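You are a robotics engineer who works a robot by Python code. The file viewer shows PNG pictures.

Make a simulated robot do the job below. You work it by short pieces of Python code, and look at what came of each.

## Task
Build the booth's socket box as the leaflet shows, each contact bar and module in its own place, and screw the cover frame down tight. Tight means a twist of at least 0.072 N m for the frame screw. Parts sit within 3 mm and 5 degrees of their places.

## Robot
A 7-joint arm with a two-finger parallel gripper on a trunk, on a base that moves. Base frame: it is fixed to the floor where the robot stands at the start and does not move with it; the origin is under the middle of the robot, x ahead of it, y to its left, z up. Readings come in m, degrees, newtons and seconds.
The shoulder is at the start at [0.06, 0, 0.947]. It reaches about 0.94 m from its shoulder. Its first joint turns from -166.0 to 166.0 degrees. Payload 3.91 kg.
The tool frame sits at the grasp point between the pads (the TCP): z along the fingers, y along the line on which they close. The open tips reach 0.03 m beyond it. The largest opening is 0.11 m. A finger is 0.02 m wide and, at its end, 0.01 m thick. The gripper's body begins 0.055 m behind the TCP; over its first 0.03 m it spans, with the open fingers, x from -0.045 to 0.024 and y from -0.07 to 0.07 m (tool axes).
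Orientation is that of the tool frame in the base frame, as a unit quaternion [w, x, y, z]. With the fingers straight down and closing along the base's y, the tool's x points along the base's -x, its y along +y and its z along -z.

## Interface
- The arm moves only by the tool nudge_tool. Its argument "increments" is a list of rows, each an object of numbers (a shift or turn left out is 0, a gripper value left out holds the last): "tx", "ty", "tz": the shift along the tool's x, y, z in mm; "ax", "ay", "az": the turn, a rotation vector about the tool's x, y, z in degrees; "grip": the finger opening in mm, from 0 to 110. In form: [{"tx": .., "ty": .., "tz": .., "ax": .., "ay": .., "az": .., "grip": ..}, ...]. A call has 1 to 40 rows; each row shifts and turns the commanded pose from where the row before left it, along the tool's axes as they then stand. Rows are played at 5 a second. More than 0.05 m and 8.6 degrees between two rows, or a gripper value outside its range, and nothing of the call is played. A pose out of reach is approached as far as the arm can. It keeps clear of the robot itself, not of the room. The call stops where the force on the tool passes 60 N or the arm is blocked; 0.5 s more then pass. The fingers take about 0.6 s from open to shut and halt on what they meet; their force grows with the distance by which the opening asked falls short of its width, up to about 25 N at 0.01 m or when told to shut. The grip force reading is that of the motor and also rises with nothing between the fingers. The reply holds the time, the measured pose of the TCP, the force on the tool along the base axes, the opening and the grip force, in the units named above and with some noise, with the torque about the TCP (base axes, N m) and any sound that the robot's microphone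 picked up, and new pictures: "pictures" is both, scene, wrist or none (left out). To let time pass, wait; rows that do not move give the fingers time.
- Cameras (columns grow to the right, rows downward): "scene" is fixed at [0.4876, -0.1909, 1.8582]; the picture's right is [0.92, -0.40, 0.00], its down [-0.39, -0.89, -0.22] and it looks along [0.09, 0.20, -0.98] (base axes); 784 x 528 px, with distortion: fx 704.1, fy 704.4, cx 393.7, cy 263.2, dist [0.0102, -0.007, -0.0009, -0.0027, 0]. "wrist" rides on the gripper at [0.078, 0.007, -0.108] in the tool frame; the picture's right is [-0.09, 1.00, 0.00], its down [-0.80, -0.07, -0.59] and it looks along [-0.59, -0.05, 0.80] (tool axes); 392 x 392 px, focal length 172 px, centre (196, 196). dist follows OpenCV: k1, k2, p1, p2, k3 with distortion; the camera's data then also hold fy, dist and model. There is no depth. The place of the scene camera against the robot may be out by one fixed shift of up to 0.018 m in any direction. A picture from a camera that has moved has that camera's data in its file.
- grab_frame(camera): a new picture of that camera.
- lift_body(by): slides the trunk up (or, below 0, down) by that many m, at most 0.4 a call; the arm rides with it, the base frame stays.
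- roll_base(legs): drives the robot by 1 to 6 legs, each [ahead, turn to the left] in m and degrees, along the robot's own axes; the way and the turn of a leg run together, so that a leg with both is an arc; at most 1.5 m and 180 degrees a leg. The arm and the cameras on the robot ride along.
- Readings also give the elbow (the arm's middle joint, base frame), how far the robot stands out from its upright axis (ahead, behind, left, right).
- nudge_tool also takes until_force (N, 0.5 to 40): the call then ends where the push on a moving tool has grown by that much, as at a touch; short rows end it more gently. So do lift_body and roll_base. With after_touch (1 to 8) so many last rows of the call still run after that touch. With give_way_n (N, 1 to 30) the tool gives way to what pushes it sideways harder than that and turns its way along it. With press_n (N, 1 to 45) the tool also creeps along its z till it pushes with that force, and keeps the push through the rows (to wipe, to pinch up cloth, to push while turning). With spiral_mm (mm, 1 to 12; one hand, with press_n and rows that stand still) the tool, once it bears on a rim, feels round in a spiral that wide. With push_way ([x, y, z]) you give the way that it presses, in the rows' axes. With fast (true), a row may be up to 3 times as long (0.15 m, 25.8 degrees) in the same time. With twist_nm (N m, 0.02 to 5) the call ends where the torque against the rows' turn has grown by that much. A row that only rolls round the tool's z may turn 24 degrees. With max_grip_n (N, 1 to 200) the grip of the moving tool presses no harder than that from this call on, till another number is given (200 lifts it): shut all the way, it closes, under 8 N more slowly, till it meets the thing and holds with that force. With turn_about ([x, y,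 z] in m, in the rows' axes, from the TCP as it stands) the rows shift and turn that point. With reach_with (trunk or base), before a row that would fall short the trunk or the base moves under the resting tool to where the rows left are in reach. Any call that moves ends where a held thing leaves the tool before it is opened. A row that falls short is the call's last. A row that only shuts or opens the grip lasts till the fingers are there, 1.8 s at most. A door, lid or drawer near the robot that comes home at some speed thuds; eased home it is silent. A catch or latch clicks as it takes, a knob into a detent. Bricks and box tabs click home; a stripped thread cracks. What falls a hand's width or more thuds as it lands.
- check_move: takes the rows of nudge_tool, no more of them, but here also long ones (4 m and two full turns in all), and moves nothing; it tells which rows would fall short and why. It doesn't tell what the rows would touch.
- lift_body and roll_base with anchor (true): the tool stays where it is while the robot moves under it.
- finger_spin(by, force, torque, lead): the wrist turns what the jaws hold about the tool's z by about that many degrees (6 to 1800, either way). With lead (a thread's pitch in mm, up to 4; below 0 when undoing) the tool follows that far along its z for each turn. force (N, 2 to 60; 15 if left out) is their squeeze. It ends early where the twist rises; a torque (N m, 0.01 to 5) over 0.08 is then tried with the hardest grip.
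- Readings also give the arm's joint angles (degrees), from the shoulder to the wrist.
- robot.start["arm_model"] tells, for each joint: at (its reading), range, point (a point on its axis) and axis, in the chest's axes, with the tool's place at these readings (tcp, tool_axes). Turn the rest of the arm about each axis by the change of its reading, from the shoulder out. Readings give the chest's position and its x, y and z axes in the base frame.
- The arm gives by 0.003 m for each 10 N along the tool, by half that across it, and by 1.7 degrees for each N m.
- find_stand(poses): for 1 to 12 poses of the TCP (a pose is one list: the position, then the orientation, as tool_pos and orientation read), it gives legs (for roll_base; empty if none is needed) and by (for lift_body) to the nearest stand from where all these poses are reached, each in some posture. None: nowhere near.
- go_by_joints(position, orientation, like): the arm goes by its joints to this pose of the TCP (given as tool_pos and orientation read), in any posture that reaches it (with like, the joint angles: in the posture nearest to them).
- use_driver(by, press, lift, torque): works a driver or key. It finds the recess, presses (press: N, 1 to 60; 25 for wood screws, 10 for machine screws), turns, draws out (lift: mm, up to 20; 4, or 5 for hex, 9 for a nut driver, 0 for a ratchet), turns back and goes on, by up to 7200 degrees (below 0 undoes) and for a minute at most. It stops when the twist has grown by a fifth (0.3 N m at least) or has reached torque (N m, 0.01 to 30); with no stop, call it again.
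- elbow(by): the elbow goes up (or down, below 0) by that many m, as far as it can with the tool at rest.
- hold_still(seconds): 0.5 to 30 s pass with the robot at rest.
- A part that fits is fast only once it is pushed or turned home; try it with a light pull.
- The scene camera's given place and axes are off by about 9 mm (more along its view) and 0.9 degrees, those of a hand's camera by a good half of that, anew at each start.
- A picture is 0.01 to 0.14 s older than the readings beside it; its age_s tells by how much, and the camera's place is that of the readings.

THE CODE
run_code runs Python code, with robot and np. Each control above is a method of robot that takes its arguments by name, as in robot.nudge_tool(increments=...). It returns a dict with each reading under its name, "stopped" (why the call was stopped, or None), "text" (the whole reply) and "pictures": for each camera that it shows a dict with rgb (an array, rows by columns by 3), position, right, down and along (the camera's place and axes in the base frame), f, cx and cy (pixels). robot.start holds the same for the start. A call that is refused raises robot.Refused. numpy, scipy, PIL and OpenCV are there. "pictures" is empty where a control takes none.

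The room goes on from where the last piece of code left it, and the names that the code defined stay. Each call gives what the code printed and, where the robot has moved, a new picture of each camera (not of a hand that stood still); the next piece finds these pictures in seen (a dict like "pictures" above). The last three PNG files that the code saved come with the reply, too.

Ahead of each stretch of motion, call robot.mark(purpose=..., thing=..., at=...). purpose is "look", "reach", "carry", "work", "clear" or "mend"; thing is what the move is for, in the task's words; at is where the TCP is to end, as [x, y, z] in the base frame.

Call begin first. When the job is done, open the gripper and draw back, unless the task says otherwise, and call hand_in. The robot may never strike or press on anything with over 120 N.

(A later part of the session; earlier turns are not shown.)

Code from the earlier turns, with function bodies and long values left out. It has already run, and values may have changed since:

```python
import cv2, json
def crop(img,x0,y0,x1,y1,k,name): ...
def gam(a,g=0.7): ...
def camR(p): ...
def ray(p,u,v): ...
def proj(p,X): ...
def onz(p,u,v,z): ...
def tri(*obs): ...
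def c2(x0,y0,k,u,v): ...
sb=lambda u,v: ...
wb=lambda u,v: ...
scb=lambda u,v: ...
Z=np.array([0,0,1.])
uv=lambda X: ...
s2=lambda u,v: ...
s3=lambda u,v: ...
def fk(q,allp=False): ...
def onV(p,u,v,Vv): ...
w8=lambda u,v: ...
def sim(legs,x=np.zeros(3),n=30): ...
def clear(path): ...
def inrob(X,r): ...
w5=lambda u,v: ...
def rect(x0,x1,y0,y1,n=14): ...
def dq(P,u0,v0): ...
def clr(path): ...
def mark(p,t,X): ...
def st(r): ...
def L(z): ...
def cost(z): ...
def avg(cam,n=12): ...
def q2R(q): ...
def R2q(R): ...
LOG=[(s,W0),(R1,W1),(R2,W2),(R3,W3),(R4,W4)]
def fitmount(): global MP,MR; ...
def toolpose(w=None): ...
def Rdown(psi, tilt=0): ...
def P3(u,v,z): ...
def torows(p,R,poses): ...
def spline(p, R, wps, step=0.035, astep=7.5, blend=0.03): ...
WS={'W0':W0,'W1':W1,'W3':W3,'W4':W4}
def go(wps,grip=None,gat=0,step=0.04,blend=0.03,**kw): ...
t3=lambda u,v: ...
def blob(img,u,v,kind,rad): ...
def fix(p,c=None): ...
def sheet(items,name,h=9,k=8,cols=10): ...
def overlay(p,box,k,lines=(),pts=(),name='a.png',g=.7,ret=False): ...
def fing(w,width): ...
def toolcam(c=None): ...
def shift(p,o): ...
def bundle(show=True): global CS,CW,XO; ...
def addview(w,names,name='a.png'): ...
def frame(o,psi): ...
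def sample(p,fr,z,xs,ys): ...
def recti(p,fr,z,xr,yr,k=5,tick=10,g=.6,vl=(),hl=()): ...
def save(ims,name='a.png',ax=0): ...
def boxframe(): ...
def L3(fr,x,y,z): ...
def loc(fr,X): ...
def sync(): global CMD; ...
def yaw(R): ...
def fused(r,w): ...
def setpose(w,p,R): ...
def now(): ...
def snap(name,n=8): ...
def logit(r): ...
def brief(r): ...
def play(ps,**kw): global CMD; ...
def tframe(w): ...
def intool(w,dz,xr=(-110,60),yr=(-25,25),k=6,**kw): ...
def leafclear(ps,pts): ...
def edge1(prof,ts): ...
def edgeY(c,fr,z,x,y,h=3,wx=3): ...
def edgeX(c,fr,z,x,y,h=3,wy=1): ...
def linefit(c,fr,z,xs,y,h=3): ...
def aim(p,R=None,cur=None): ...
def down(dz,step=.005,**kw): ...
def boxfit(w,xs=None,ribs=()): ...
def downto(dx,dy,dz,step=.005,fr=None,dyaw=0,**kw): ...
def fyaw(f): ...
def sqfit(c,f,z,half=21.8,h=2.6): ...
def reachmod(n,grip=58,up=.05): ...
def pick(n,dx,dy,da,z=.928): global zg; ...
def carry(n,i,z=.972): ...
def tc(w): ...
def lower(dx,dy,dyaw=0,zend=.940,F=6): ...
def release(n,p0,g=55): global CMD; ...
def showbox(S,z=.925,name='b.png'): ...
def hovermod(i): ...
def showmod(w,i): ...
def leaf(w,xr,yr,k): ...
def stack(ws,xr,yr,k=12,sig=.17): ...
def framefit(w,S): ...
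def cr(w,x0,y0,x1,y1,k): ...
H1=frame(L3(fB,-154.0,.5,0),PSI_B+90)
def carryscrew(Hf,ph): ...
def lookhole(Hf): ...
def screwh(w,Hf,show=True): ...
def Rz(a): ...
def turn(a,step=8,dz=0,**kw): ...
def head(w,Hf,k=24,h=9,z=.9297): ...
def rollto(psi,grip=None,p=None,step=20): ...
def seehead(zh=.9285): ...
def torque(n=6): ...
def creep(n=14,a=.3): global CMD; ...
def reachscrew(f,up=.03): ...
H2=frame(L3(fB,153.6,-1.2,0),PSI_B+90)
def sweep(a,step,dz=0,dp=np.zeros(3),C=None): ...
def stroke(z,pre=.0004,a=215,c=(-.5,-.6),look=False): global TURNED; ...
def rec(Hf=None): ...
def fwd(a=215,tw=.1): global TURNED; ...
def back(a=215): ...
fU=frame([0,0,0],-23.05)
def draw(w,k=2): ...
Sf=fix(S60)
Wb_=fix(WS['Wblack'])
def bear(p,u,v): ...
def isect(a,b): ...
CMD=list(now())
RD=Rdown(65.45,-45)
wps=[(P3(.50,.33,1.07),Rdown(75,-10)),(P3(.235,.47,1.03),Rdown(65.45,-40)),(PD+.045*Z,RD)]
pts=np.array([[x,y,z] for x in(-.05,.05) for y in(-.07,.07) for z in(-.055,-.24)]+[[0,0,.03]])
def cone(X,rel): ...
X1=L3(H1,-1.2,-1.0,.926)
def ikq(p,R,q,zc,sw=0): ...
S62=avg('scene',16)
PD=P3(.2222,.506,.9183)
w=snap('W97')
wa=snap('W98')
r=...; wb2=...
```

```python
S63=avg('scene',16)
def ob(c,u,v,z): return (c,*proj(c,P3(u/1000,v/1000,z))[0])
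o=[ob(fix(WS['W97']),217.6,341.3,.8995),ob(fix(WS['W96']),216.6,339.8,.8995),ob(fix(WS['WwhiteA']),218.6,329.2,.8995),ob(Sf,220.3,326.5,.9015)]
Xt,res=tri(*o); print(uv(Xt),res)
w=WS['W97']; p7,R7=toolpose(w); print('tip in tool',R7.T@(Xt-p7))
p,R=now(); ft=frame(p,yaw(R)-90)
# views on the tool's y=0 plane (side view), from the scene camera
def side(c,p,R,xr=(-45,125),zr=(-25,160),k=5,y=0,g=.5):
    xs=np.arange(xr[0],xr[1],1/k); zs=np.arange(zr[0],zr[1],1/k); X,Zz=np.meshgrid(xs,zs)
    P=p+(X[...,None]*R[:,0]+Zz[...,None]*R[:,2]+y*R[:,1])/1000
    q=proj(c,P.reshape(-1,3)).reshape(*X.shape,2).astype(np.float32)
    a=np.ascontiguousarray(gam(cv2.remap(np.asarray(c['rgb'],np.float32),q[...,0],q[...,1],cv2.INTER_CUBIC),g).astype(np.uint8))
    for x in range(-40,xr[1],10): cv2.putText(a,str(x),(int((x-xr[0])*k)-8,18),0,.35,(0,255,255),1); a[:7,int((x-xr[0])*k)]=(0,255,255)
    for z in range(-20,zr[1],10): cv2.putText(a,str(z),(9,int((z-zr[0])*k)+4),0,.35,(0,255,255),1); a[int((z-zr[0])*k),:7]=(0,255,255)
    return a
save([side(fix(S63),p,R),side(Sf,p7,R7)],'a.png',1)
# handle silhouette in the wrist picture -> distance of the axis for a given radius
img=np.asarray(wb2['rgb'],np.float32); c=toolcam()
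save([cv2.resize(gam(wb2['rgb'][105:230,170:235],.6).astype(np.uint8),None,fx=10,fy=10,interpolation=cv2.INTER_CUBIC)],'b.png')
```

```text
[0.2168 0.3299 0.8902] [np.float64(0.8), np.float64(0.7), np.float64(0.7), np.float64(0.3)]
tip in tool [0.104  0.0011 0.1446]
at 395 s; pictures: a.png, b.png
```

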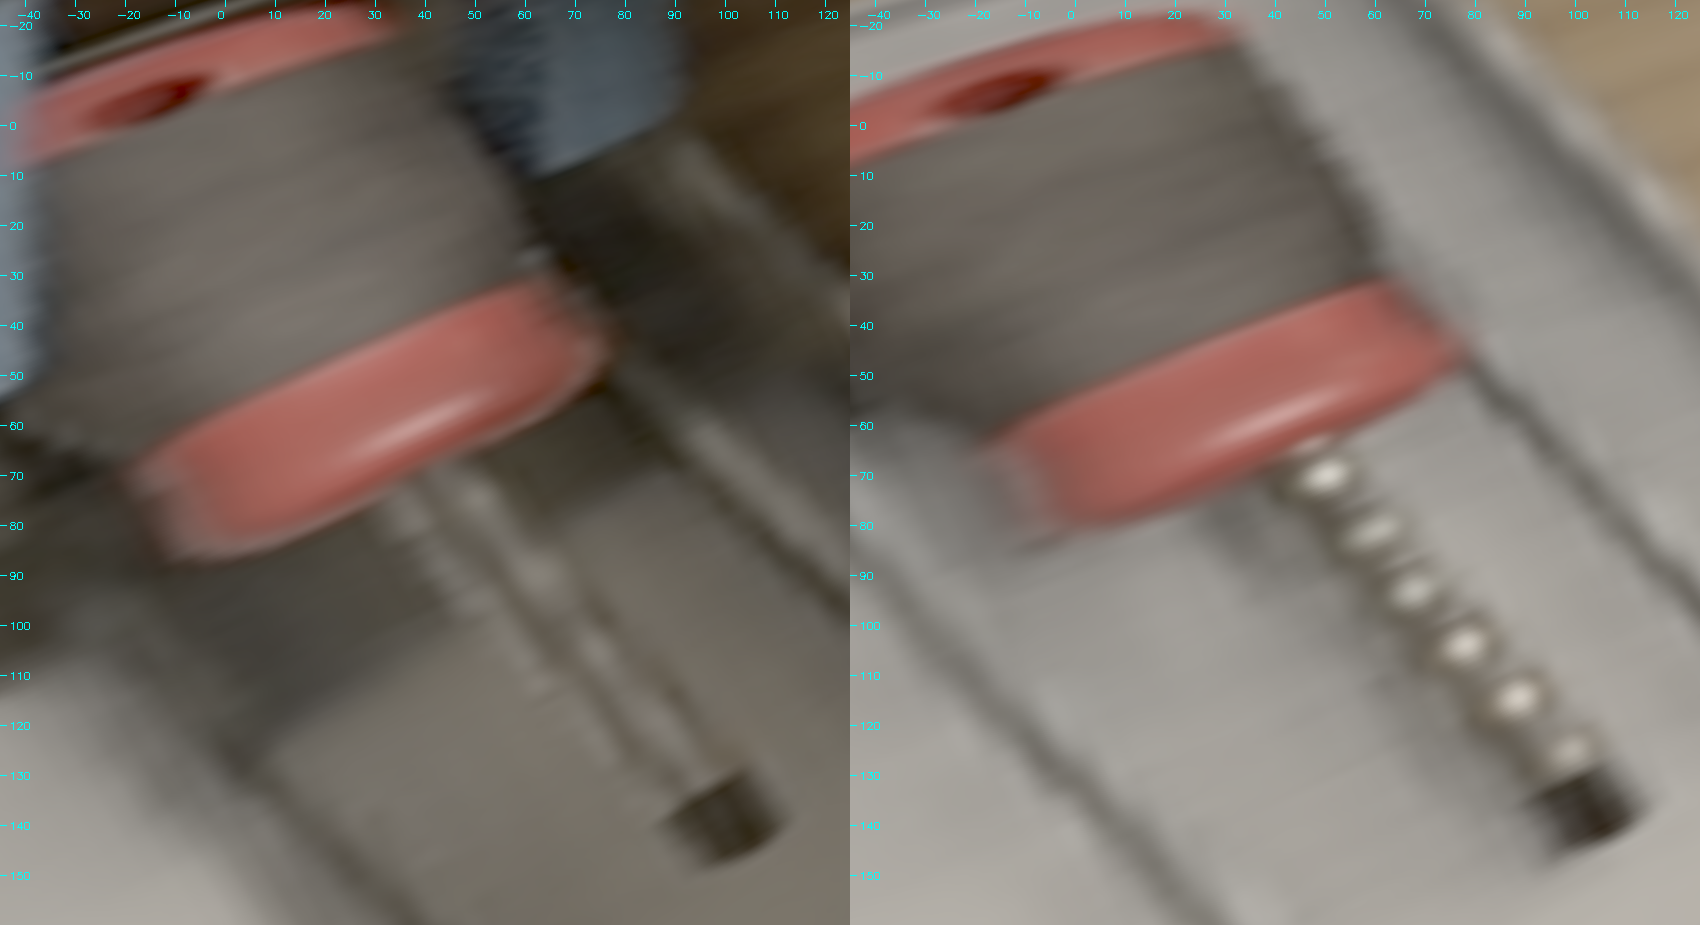

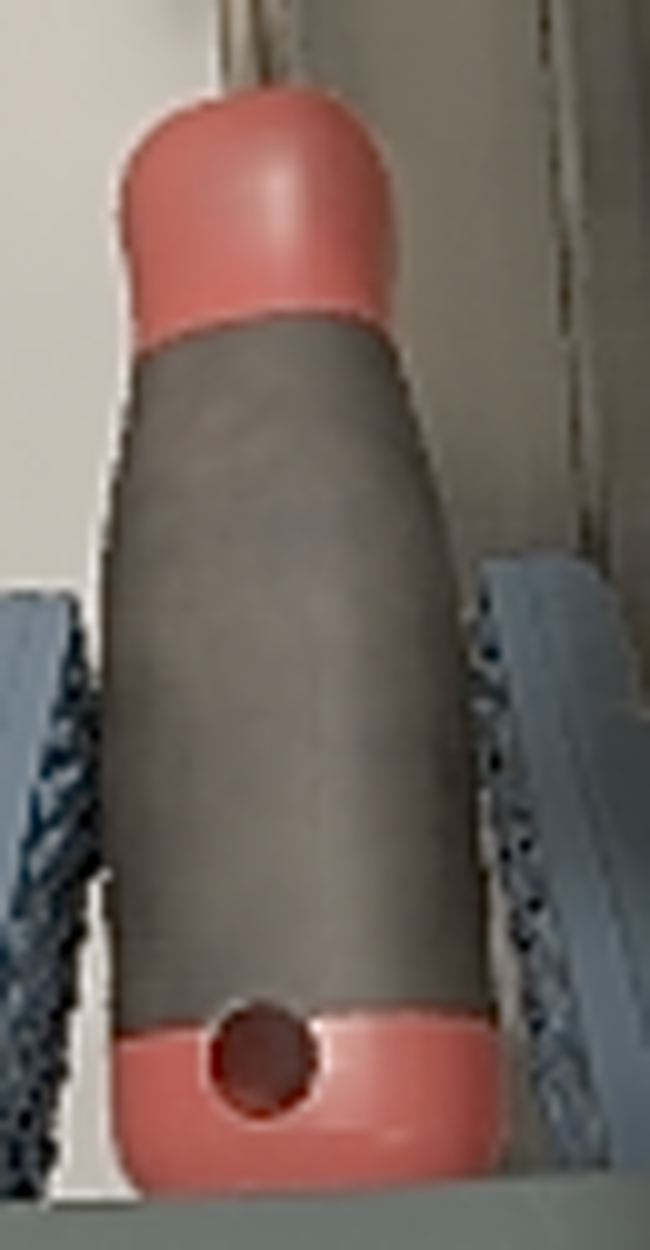

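```python
TH=41.; TIP=np.array([.104,.0008,.1446]); DD=np.array([np.sin(np.radians(TH)),0,np.cos(np.radians(TH))])
def tip(C=None): p,R=(C or now())[:2]; return p+R@TIP
# screw heads in the clear scene picture
Sc=fix(S62)
save([recti(Sc,H,.9283,(-12,12),(-12,12),k=20,tick=2,hl=(0,),vl=(0,)) for H in (H1,H2)],'a.png',1)
c=cone(L3(H1,-1.2,-1.0,.940),10)
mid=Rdown(20,5)
wps=[(P3(.42,.31,.975)-mid@TIP,mid),(c[0]+.02*Z,c[1]),(c[0],c[1])]
ps=spline(*CMD,wps,step=.04,blend=.05)
for q in ps: print(uv(tip(q)),uv(q[0]),uv(q[0]-.205*q[1][:,2]))
print(leafclear(ps,pts))
print(robot.check_move(increments=torows(*CMD,ps+[cone(X1,a) for a in range(10,-111,-20)]))['text'])
```

```text
[0.2452 0.3029 0.9522] [0.2557 0.4752 0.9961] [0.2614 0.6069 1.1531]
[0.2569 0.2977 0.9524] [0.2771 0.4656 1.0083] [0.2861 0.5859 1.174 ]
[0.2725 0.2932 0.9528] [0.3038 0.4537 1.0235] [0.3156 0.5586 1.1992]
[0.2893 0.2909 0.9535] [0.3305 0.4417 1.0388] [0.3435 0.5304 1.2232]
[0.3076 0.2905 0.9547] [0.3572 0.4297 1.054 ] [0.3697 0.5014 1.2457]
[0.3274 0.2919 0.9566] [0.3839 0.4177 1.0693] [0.3942 0.472  1.2667]
[0.3489 0.2949 0.9596] [0.4107 0.4058 1.0845] [0.417  0.4424 1.2861]
[0.3721 0.2992 0.9637] [0.4374 0.3938 1.0998] [0.4383 0.4129 1.3039]
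[0.3964 0.3042 0.9682] [0.463  0.3818 1.1141] [0.4563 0.3844 1.3189]
[0.4196 0.308  0.9696] [0.4833 0.37   1.1239] [0.4648 0.3595 1.3278]
[0.4415 0.3098 0.9676] [0.4984 0.3582 1.1293] [0.4643 0.3387 1.3305]
[0.4624 0.3093 0.9632] [0.5092 0.3464 1.131 ] [0.4568 0.322  1.3277]
[0.4844 0.3081 0.9598] [0.5195 0.3347 1.1324] [0.4488 0.3072 1.3228]
[0.5075 0.306  0.9578] [0.5299 0.323  1.1337] [0.4412 0.2942 1.3163]
[0.5316 0.3029 0.9574] [0.5402 0.3112 1.1351] [0.4344 0.283  1.3083]
[0.5541 0.2992 0.9547] [0.5496 0.3006 1.1328] [0.4289 0.2744 1.2964]
[0.572  0.2956 0.9527] [0.5569 0.2923 1.1302] [0.4254 0.2687 1.2856]
[0.5735 0.2952 0.94  ] [0.5576 0.2916 1.1174] [0.4251 0.2682 1.2721]
0.10528965440977979
every row is in reach
at 395 s; pictures: scene, wrist, a.png
```

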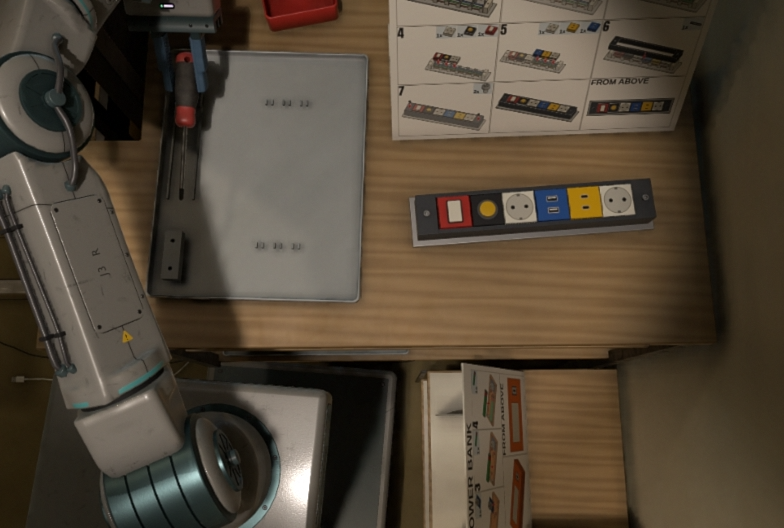

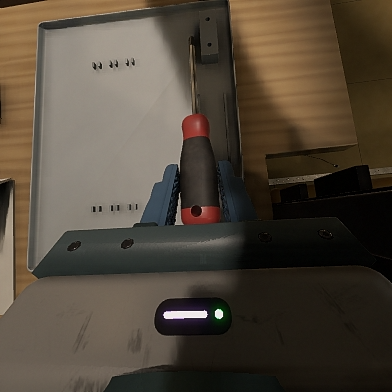

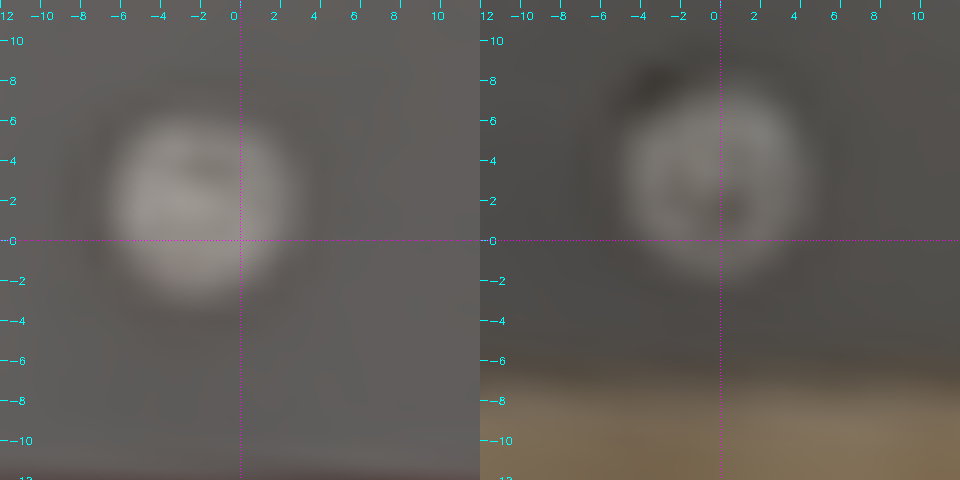

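```python
mark('carry','screwdriver',c[0])
wps=[(P3(.42,.31,.975)-mid@TIP,mid),(c[0]+.012*Z,c[1]),(c[0],c[1])]
ps=spline(*CMD,wps,step=.035,astep=6.5,blend=.04); r=play(ps)
print(uv(np.array(r['elbow'])),loc(H1,tip()))
SREF={0:(-1.5,1.5),1:(0.,2.4)}
def looktip(H,name='Wt',h=16,k=16,z=.9283):
    w=snap(name,12); S=avg('scene',16); i=0 if H is H1 else 1
    print('tip by arm',loc(H,tip()),'cam',loc(H,fix(w)['position']),'lean',np.round(np.degrees((now()[1]@DD)@np.array([H[1],H[2]]).T),2))
    a=recti(fix(w),H,z,(-h,h),(-h,h),k=k,tick=2,g=.5); b=recti(fix(S),H,z,(-h,h),(-h,h),k=k,tick=2,g=.5,vl=(SREF[i][0],),hl=(SREF[i][1],))
    n=a.shape[0]; c=cv2.resize(gam(w['rgb'][14:58,169:213],.5).astype(np.uint8),(n,n),interpolation=cv2.INTER_CUBIC)
    save([a,b,c],'a.png',1); return w,S
w,S=looktip(H1,'Wt0')
save([side(fix(S),*now())],'b.png')
```

```text
t 399.2 uvz [0.557  0.2914 1.1175] err [-0.5 -0.2  0.1] [-0.09  0.2  -0.14] F [0.3, -0.1, -1.4] T [0.02, 0.02, -0.02] w 0.0329 25.2 q [-57.  44. -96. 132.  39.  25.  16.] chest 1.1239 []
[0.1196 0.1437 1.3984] [ -1.41   0.17 940.04]
tip by arm [ -1.41   0.17 940.04] cam [ -11.4   140.42 1149.16] lean [-0.04  0.2 ]
at 399 s; pictures: scene, wrist, a.png, b.png
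```

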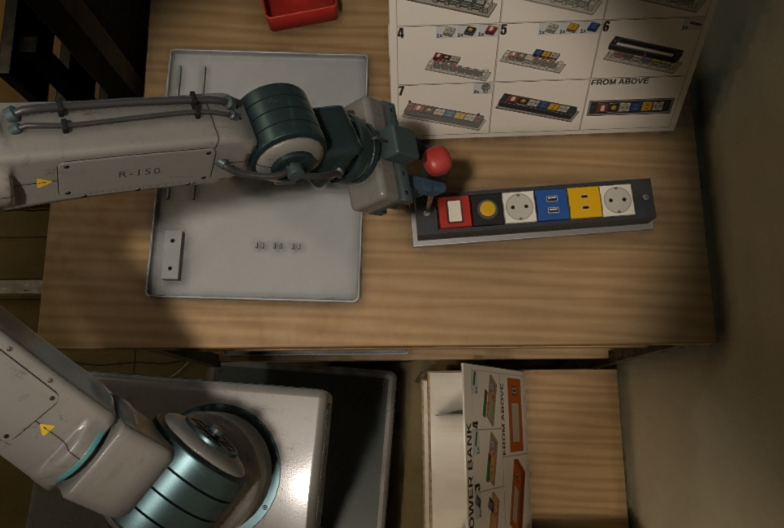

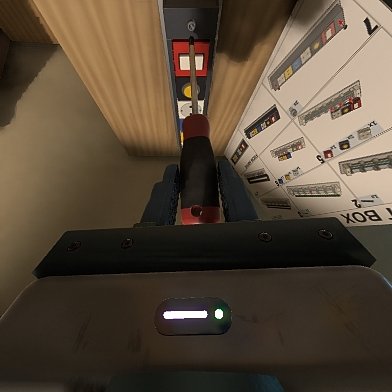

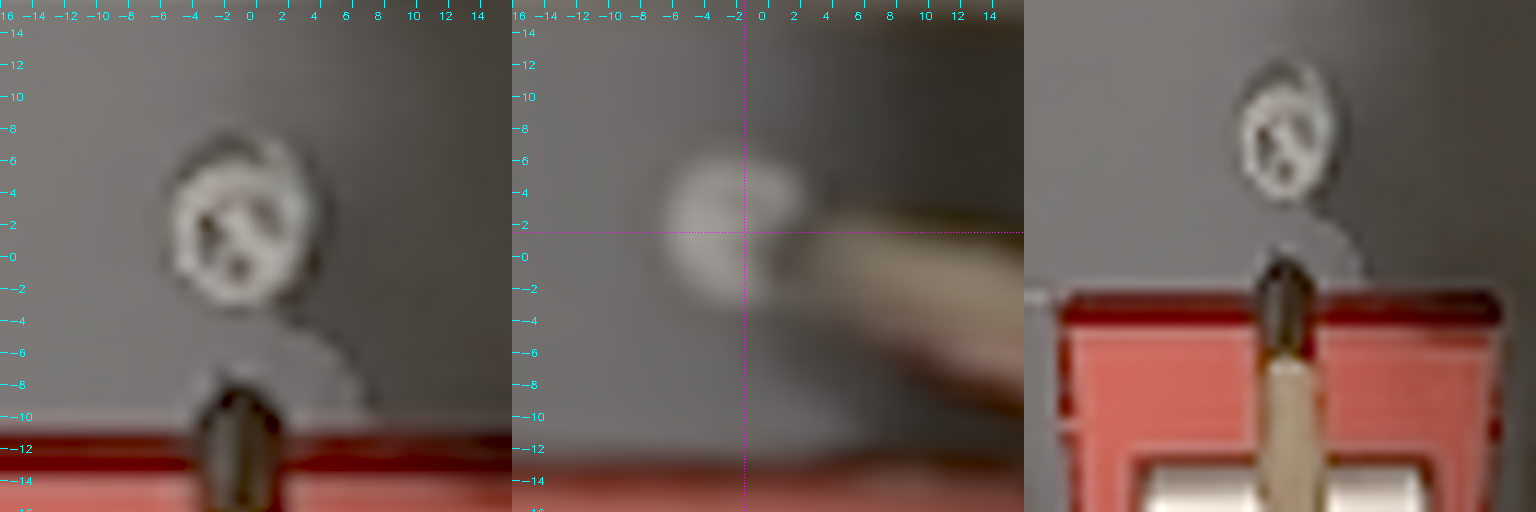

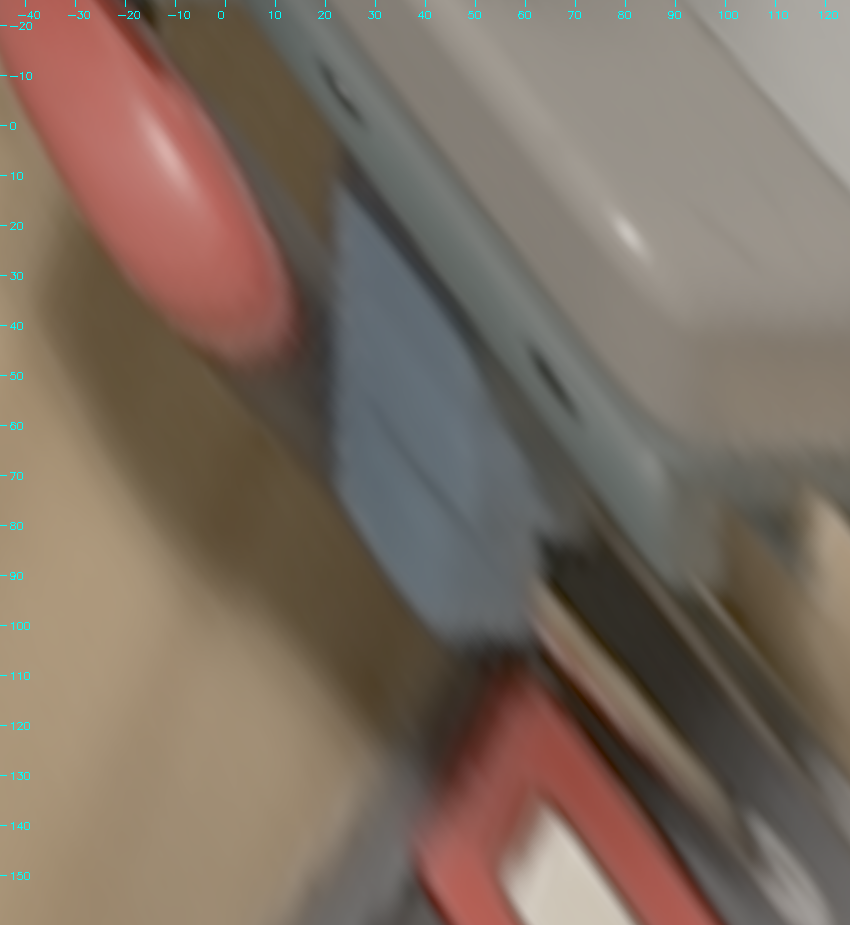

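```python
def mv(H,x,y,z,n=2,**kw):
    d=(H[1]*x+H[2]*y+Z*z)/1000
    return play([[CMD[0]+d*(i+1)/n,CMD[1],None] for i in range(n)],**kw)
mark('work','frame screw',cone(X1,10)[0])
r=mv(H1,.4,1.2,-8.5,3)
w,S=looktip(H1,'Wt1',h=12,k=21)
```

```text
t 400.3 uvz [0.5557 0.2924 1.109 ] err [-0.6  0.5  0.2] [-0.41 -0.41 -0.04] F [-0.3, 0.0, -1.3] T [0.01, -0.04, 0.03] w 0.0329 25.2 q [-56.  44. -94. 132.  40.  23.  16.] chest 1.1239 []
tip by arm [  0.78  -0.41 931.78] cam [ -10.86  141.91 1139.41] lean [ 0.32 -0.38]
at 400 s; pictures: scene, wrist, a.png
```

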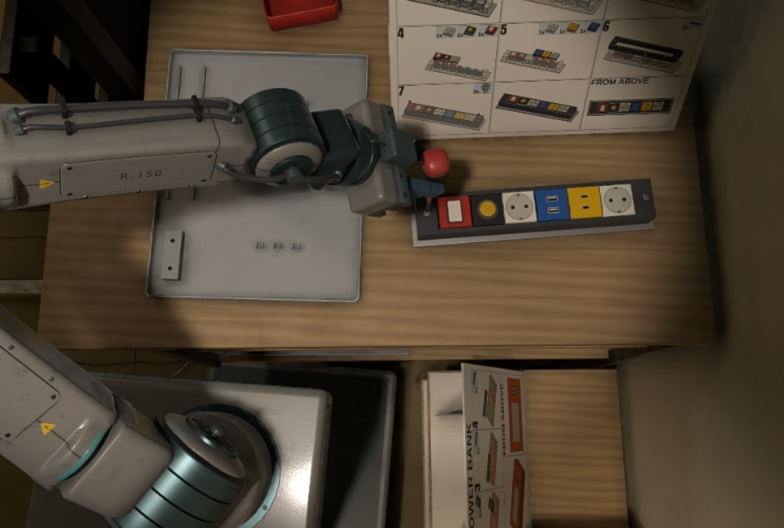

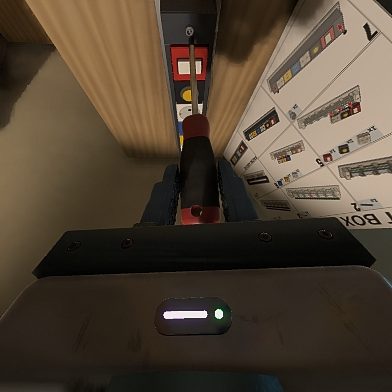

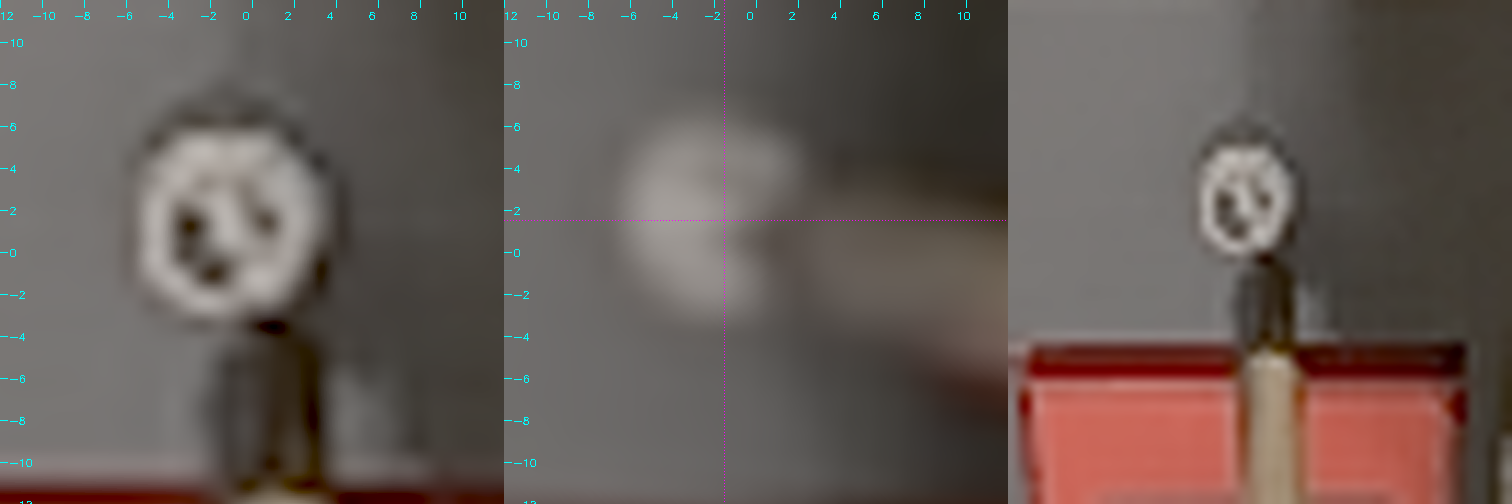

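```python
r=mv(H1,-1.5,1.1,-1.5,2)
w,S=looktip(H1,'Wt2',h=12,k=21)
```

```text
t 401.0 uvz [0.555  0.2908 1.1083] err [-0.3  0.5  1. ] [-0.42 -0.36 -0.  ] F [0.4, -0.4, -1.0] T [-0.03, -0.01, 0.03] w 0.0329 24.9 q [-56.  44. -94. 133.  40.  22.  16.] chest 1.1239 []
tip by arm [ -0.6    0.57 931.09] cam [ -12.3   142.71 1138.84] lean [ 0.35 -0.33]
at 401 s; pictures: scene, wrist, a.png
```

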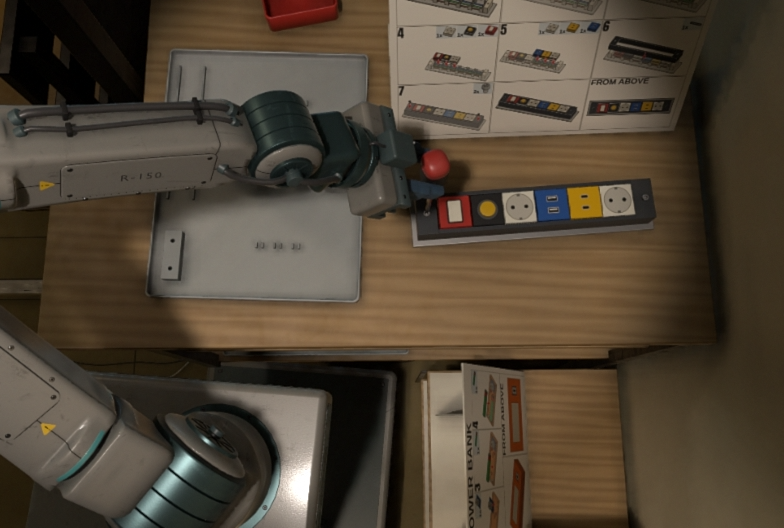

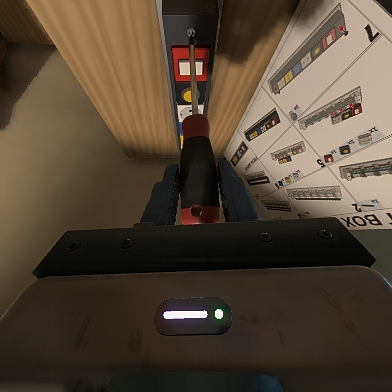

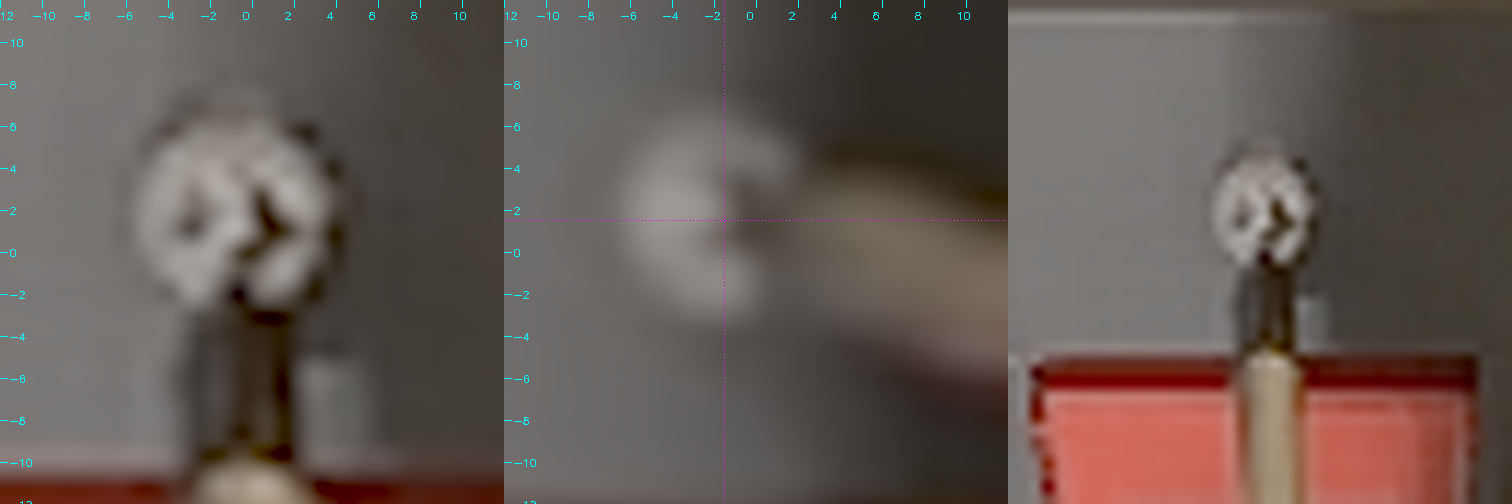

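```python
r=mv(H1,0,0,-10,10,until_force=4)
w,S=looktip(H1,'Wt3',h=12,k=21)
```

```text
t 403.1 uvz [0.5547 0.2904 1.1018] err [0. 0. 0.] [0. 0. 0.] F [-0.7, -0.1, 0.3] T [-0.02, -0.06, 0.03] w 0.0329 24.8 q [-56.  44. -93. 133.  40.  21.  16.] chest 1.1239 ["stopped in row 8: the force on the tool changed by as much as was asked; the commanded pose now lies on the row's line, as far along as the tool got"]
tip by arm [ -1.22   0.58 924.62] cam [ -12.46  143.16 1132.1 ] lean [ 0.28 -0.44]
at 403 s; pictures: scene, wrist, a.png
```

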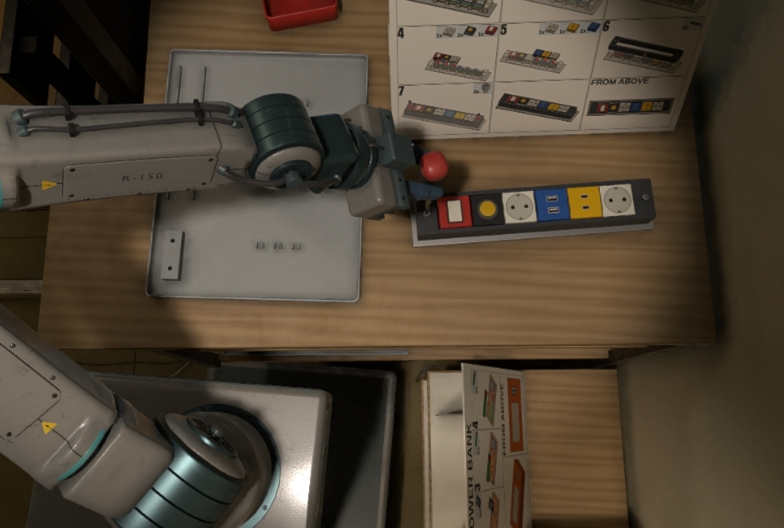

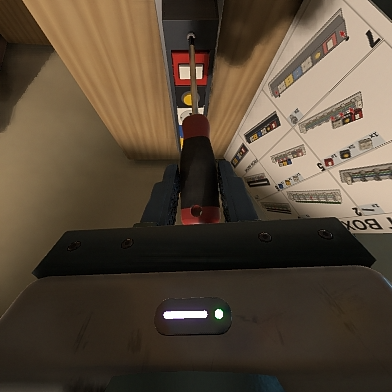

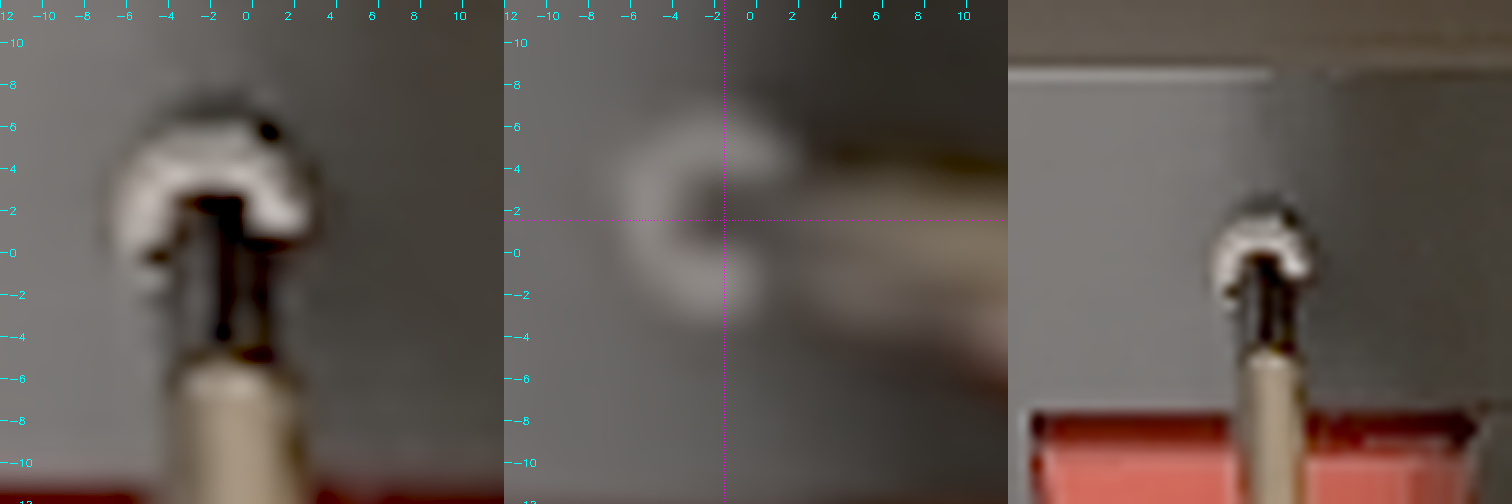

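```python
def twist(r):
    R=q2R(r['orientation']); F=np.array(r['ft_force']); T=np.array(r['wrist_torque'])
    return (T-np.cross(R@TIP,F))[2]
def drive(a,step=2.,tw=.08,press=8,pre=3):
    n=int(np.ceil(abs(a)/step)); v=DD*a/n
    rows=[{}]*pre+[dict(ax=float(v[0]),ay=0.,az=float(v[2]))]*n
    kw=dict(twist_nm=tw) if tw else {}
    r=robot.nudge_tool(increments=rows,turn_about=[float(x) for x in TIP],press_n=press,push_way=[float(x) for x in DD],**kw); logit(r); CMD[:]=now(); brief(r)
    print('azimuth',round(yaw(now()[1])+23.05,1),'twist',round(twist(r),3)); return r
r=drive(30)
w,S=looktip(H1,'Wt4',h=12,k=21)
```

```text
t 406.7 uvz [0.5536 0.2933 1.1015] err [0. 0. 0.] [0. 0. 0.] F [0.4, -1.0, 1.3] T [-0.07, -0.03, 0.0] w 0.0329 25.1 q [-54.  53. -94. 129.  41.  31.  26.] chest 1.1238 ['stopped in row 10: the torque grew by the amount asked; the commanded pose is now the measured one']
azimuth -0.0 twist 0.015
tip by arm [ -0.69   1.38 924.24] cam [  11.81  143.47 1131.99] lean [ 0.4 -0.4]
at 407 s; pictures: scene, wrist, a.png
```

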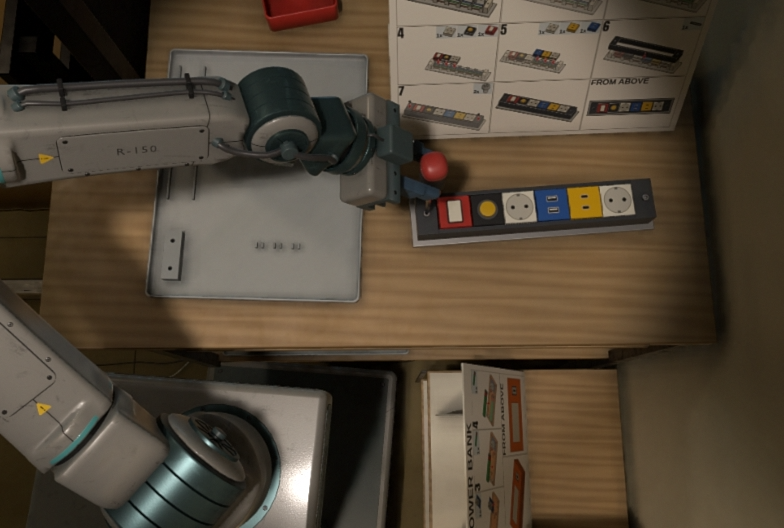

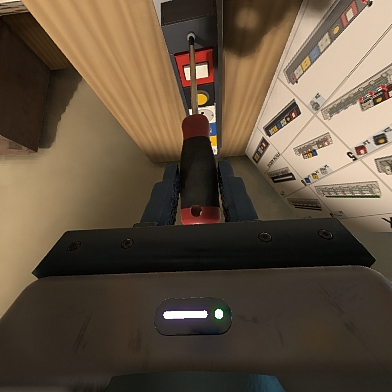

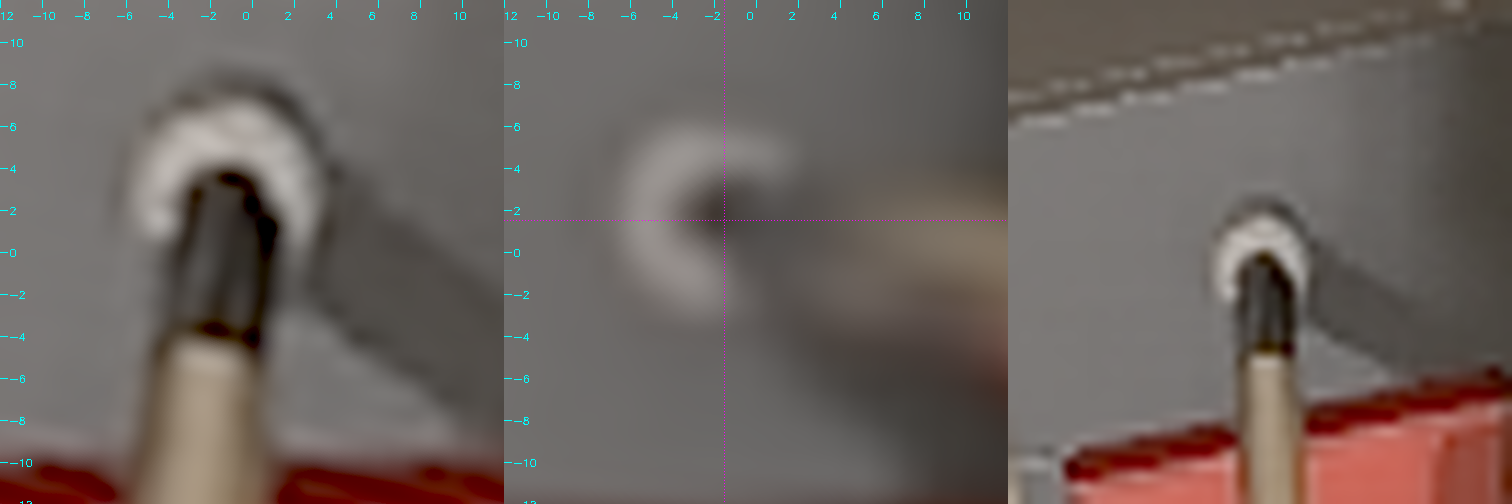

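```python
def step1(a,press=8,still=1):
    v=DD*a; rows=([dict(ax=float(v[0]),az=float(v[2]))] if a else [])+[{}]*still
    kw=dict(twist_nm=.12) if a else {}
    r=robot.nudge_tool(increments=rows,turn_about=[float(x) for x in TIP],press_n=press,push_way=[float(x) for x in DD],**kw); logit(r); CMD[:]=now()
    print(r['t'],'az',round(yaw(now()[1])+23.05,2),'tipz',round(tip()[2],4),'F',r['ft_force'],'T',r['wrist_torque'],'twist',round(twist(r),3),r['stopped'],[l for l in r['text'].split('\n') if 'sound' in l or 'heard' in l]); return r
r=step1(0,still=4)
for i in range(6):
    r=step1(.4)
    if twist(r)>.1 or r['stopped']: break
print(r['text'])
```

```text
407.6 az 0.02 tipz 0.9246 F [-0.6, 0.2, 9.8] T [-0.05, 0.06, 0.03] twist 0.029 None []
408.2 az 0.02 tipz 0.9247 F [-1.2, 0.3, 5.9] T [-0.05, 0.05, 0.01] twist 0.011 None []
409.0 az -0.43 tipz 0.925 F [-0.7, -0.7, 6.5] T [-0.03, -0.01, 0.03] twist 0.046 None []
409.7 az -0.8 tipz 0.9246 F [-0.9, -0.3, 9.4] T [-0.07, -0.07, 0.06] twist 0.07 None []
410.5 az -1.28 tipz 0.9247 F [-1.3, -0.7, 8.1] T [-0.08, 0.0, 0.05] twist 0.069 None []
411.1 az -1.6 tipz 0.9243 F [-1.8, 0.2, 7.8] T [-0.09, 0.01, 0.06] twist 0.066 None []
411.9 az -2.14 tipz 0.925 F [-0.9, -0.6, 8.3] T [-0.06, -0.06, 0.03] twist 0.045 None []
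t: 411.9
tool_pos: [0.6256, 0.0554, 1.1025]
orientation: [0.346, 0.202, 0.913, -0.072]
ft_force: [-0.9, -0.6, 8.3]
wrist_torque: [-0.06, -0.06, 0.03]
gripper_width: 0.0329
grip_force: 25.0
joint angles: [-53.2, 54.9, -94.3, 128.5, 40.6, 32.9, 27.9]
elbow: [0.1639, 0.1307, 1.345]
joints allow a turn about the tool's z of: [170.0, -280.0]
trunk travel left (down, up): [-0.569, 0.041]
robot x, y, heading: [0.2381, -0.2189, 62.4]
stands out: [0.475, 0.25, 0.306, 0.258]
chest position: [0.2334, -0.2172, 1.1244]
chest axes: [[0.4611, 0.8873, 0.0005], [-0.8873, 0.4611, -0.0006], [-0.0008, -0.0001, 1.0]]
stops so far: 1
at 412 s; pictures: scene, wrist
```

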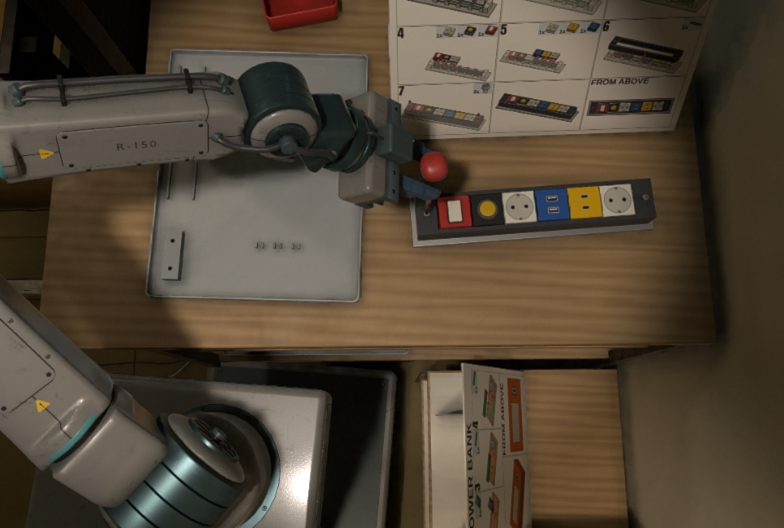

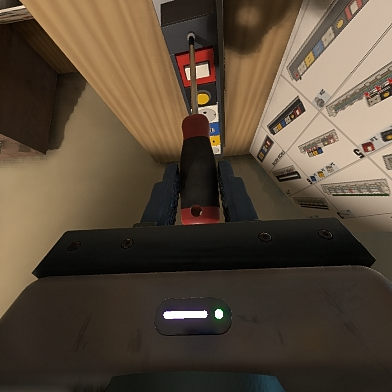

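```python
tws=[]
for i in range(6):
    r=step1(2,press=10); tws.append(twist(r))
    if np.mean(tws[-2:])>.105 or r['stopped']: break
w,S=looktip(H1,'Wt5',h=12,k=21)
save([cv2.resize(gam(WS[x]['rgb'][20:230,165:235],.45).astype(np.uint8),None,fx=5,fy=5,interpolation=cv2.INTER_CUBIC) for x in ('Wt3','Wt4','Wt5')],'b.png',1)
```

```text
412.4 az -3.7 tipz 0.9245 F [0.0, -0.4, 7.0] T [-0.14, -0.08, 0.09] twist 0.097 None []
413.1 az -5.92 tipz 0.9247 F [-0.9, 0.2, 10.3] T [-0.1, -0.02, 0.04] twist 0.043 None []
413.8 az -7.63 tipz 0.9248 F [-0.6, 0.4, 9.3] T [-0.03, -0.01, 0.1] twist 0.098 None []
414.4 az -9.73 tipz 0.9248 F [-1.4, 0.2, 9.6] T [-0.12, 0.08, 0.08] twist 0.088 None []
415.0 az -11.84 tipz 0.9247 F [-0.4, -1.0, 6.3] T [-0.15, -0.01, 0.1] twist 0.12 None []
415.7 az -13.83 tipz 0.9249 F [-2.2, 0.3, 9.8] T [-0.1, 0.01, 0.11] twist 0.125 None []
tip by arm [  0.14   1.02 924.9 ] cam [  46.64  136.85 1132.  ] lean [ 0.2  -0.72]
at 416 s; pictures: scene, wrist, a.png, b.png
```

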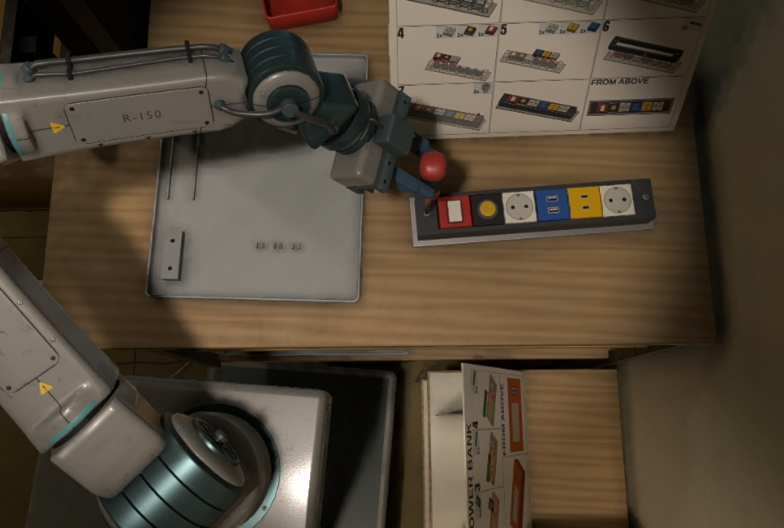

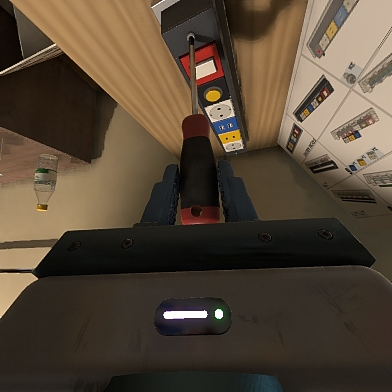

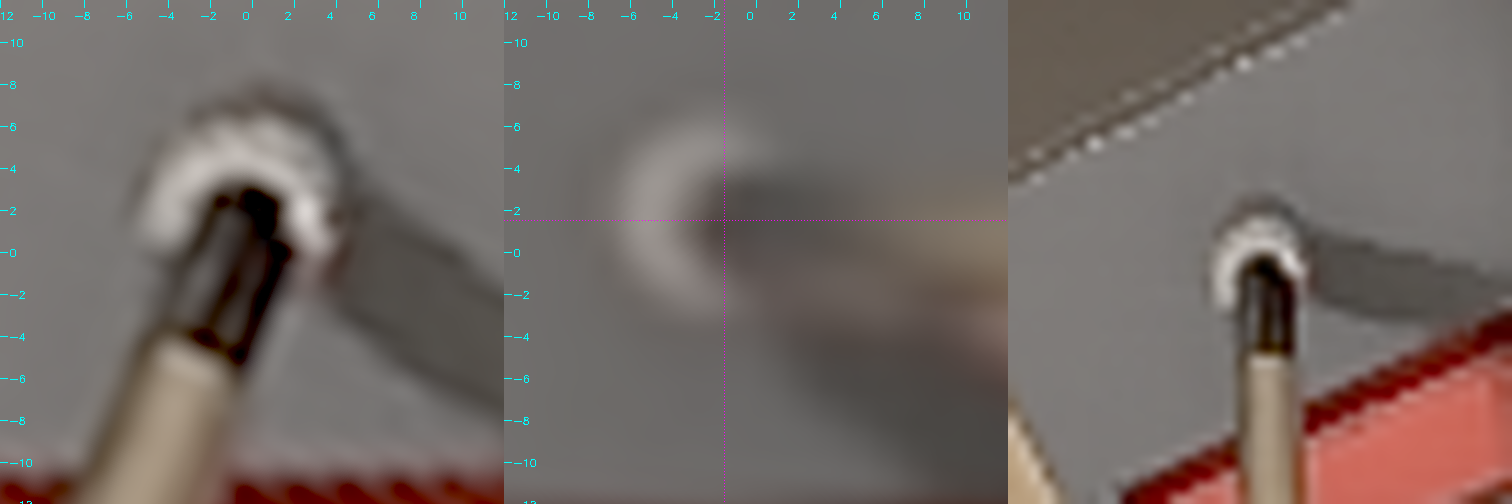

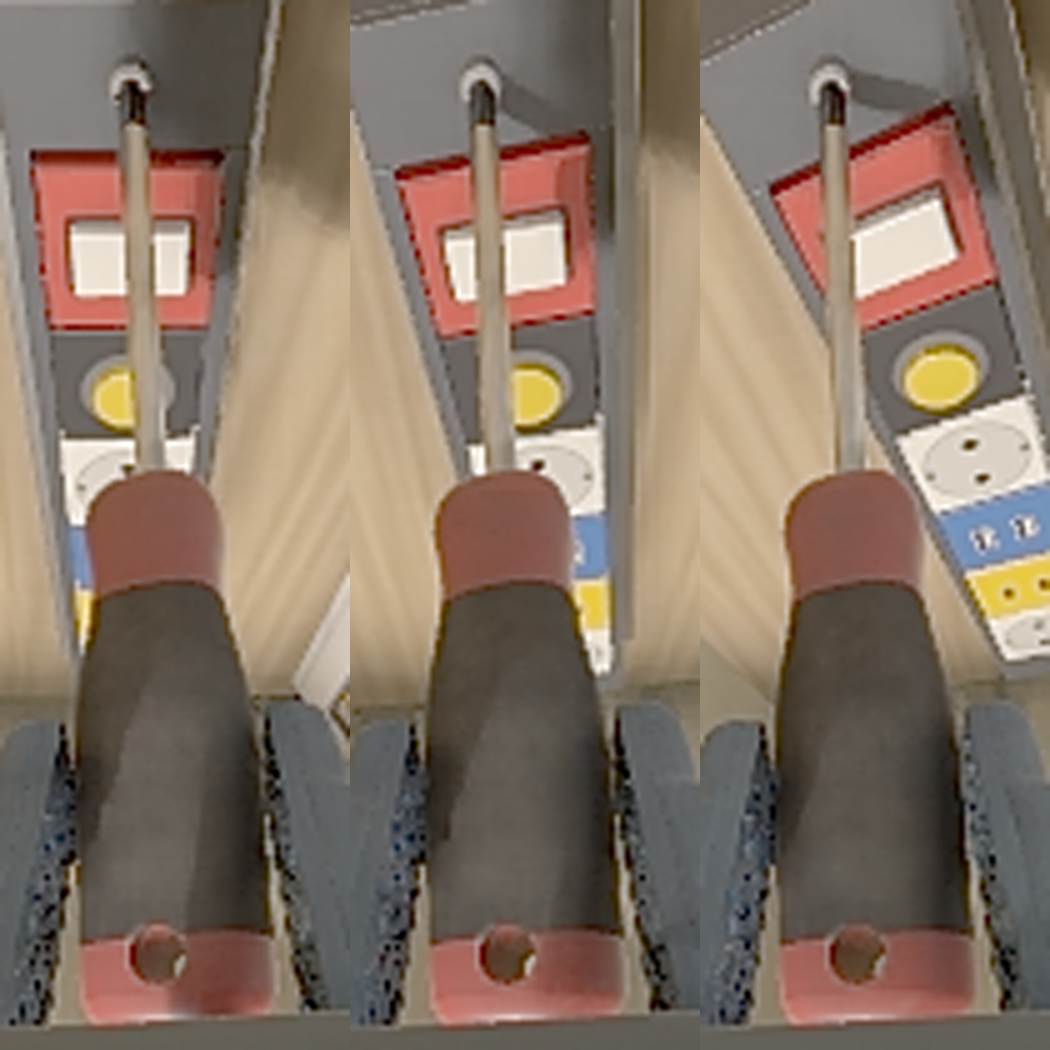

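```python
def hold(n=6):
    t=[];F=[]
    for i in range(n):
        r=robot.nudge_tool(increments=[{}]); t.append(twist(r)); F.append(r['ft_force'])
    logit(r); print(r['t'],np.round(t,3),'mean',round(np.mean(t),3),np.round(np.mean(F,0),1)); return np.mean(t)
hold()
print([round(twist(r),3) for r,_ in LOG[-22:]])
```

```text
417.5 [0.081 0.113 0.083 0.07  0.096 0.073] mean 0.086 [-0.8 -0.2 10.3]
[np.float64(-0.134), np.float64(-0.097), np.float64(0.019), np.float64(-0.019), np.float64(0.031), np.float64(0.036), np.float64(0.034), np.float64(0.015), np.float64(0.029), np.float64(0.011), np.float64(0.046), np.float64(0.07), np.float64(0.069), np.float64(0.066), np.float64(0.045), np.float64(0.097), np.float64(0.043), np.float64(0.098), np.float64(0.088), np.float64(0.12), np.float64(0.125), np.float64(0.073)]
at 418 s; pictures: scene, wrist
```

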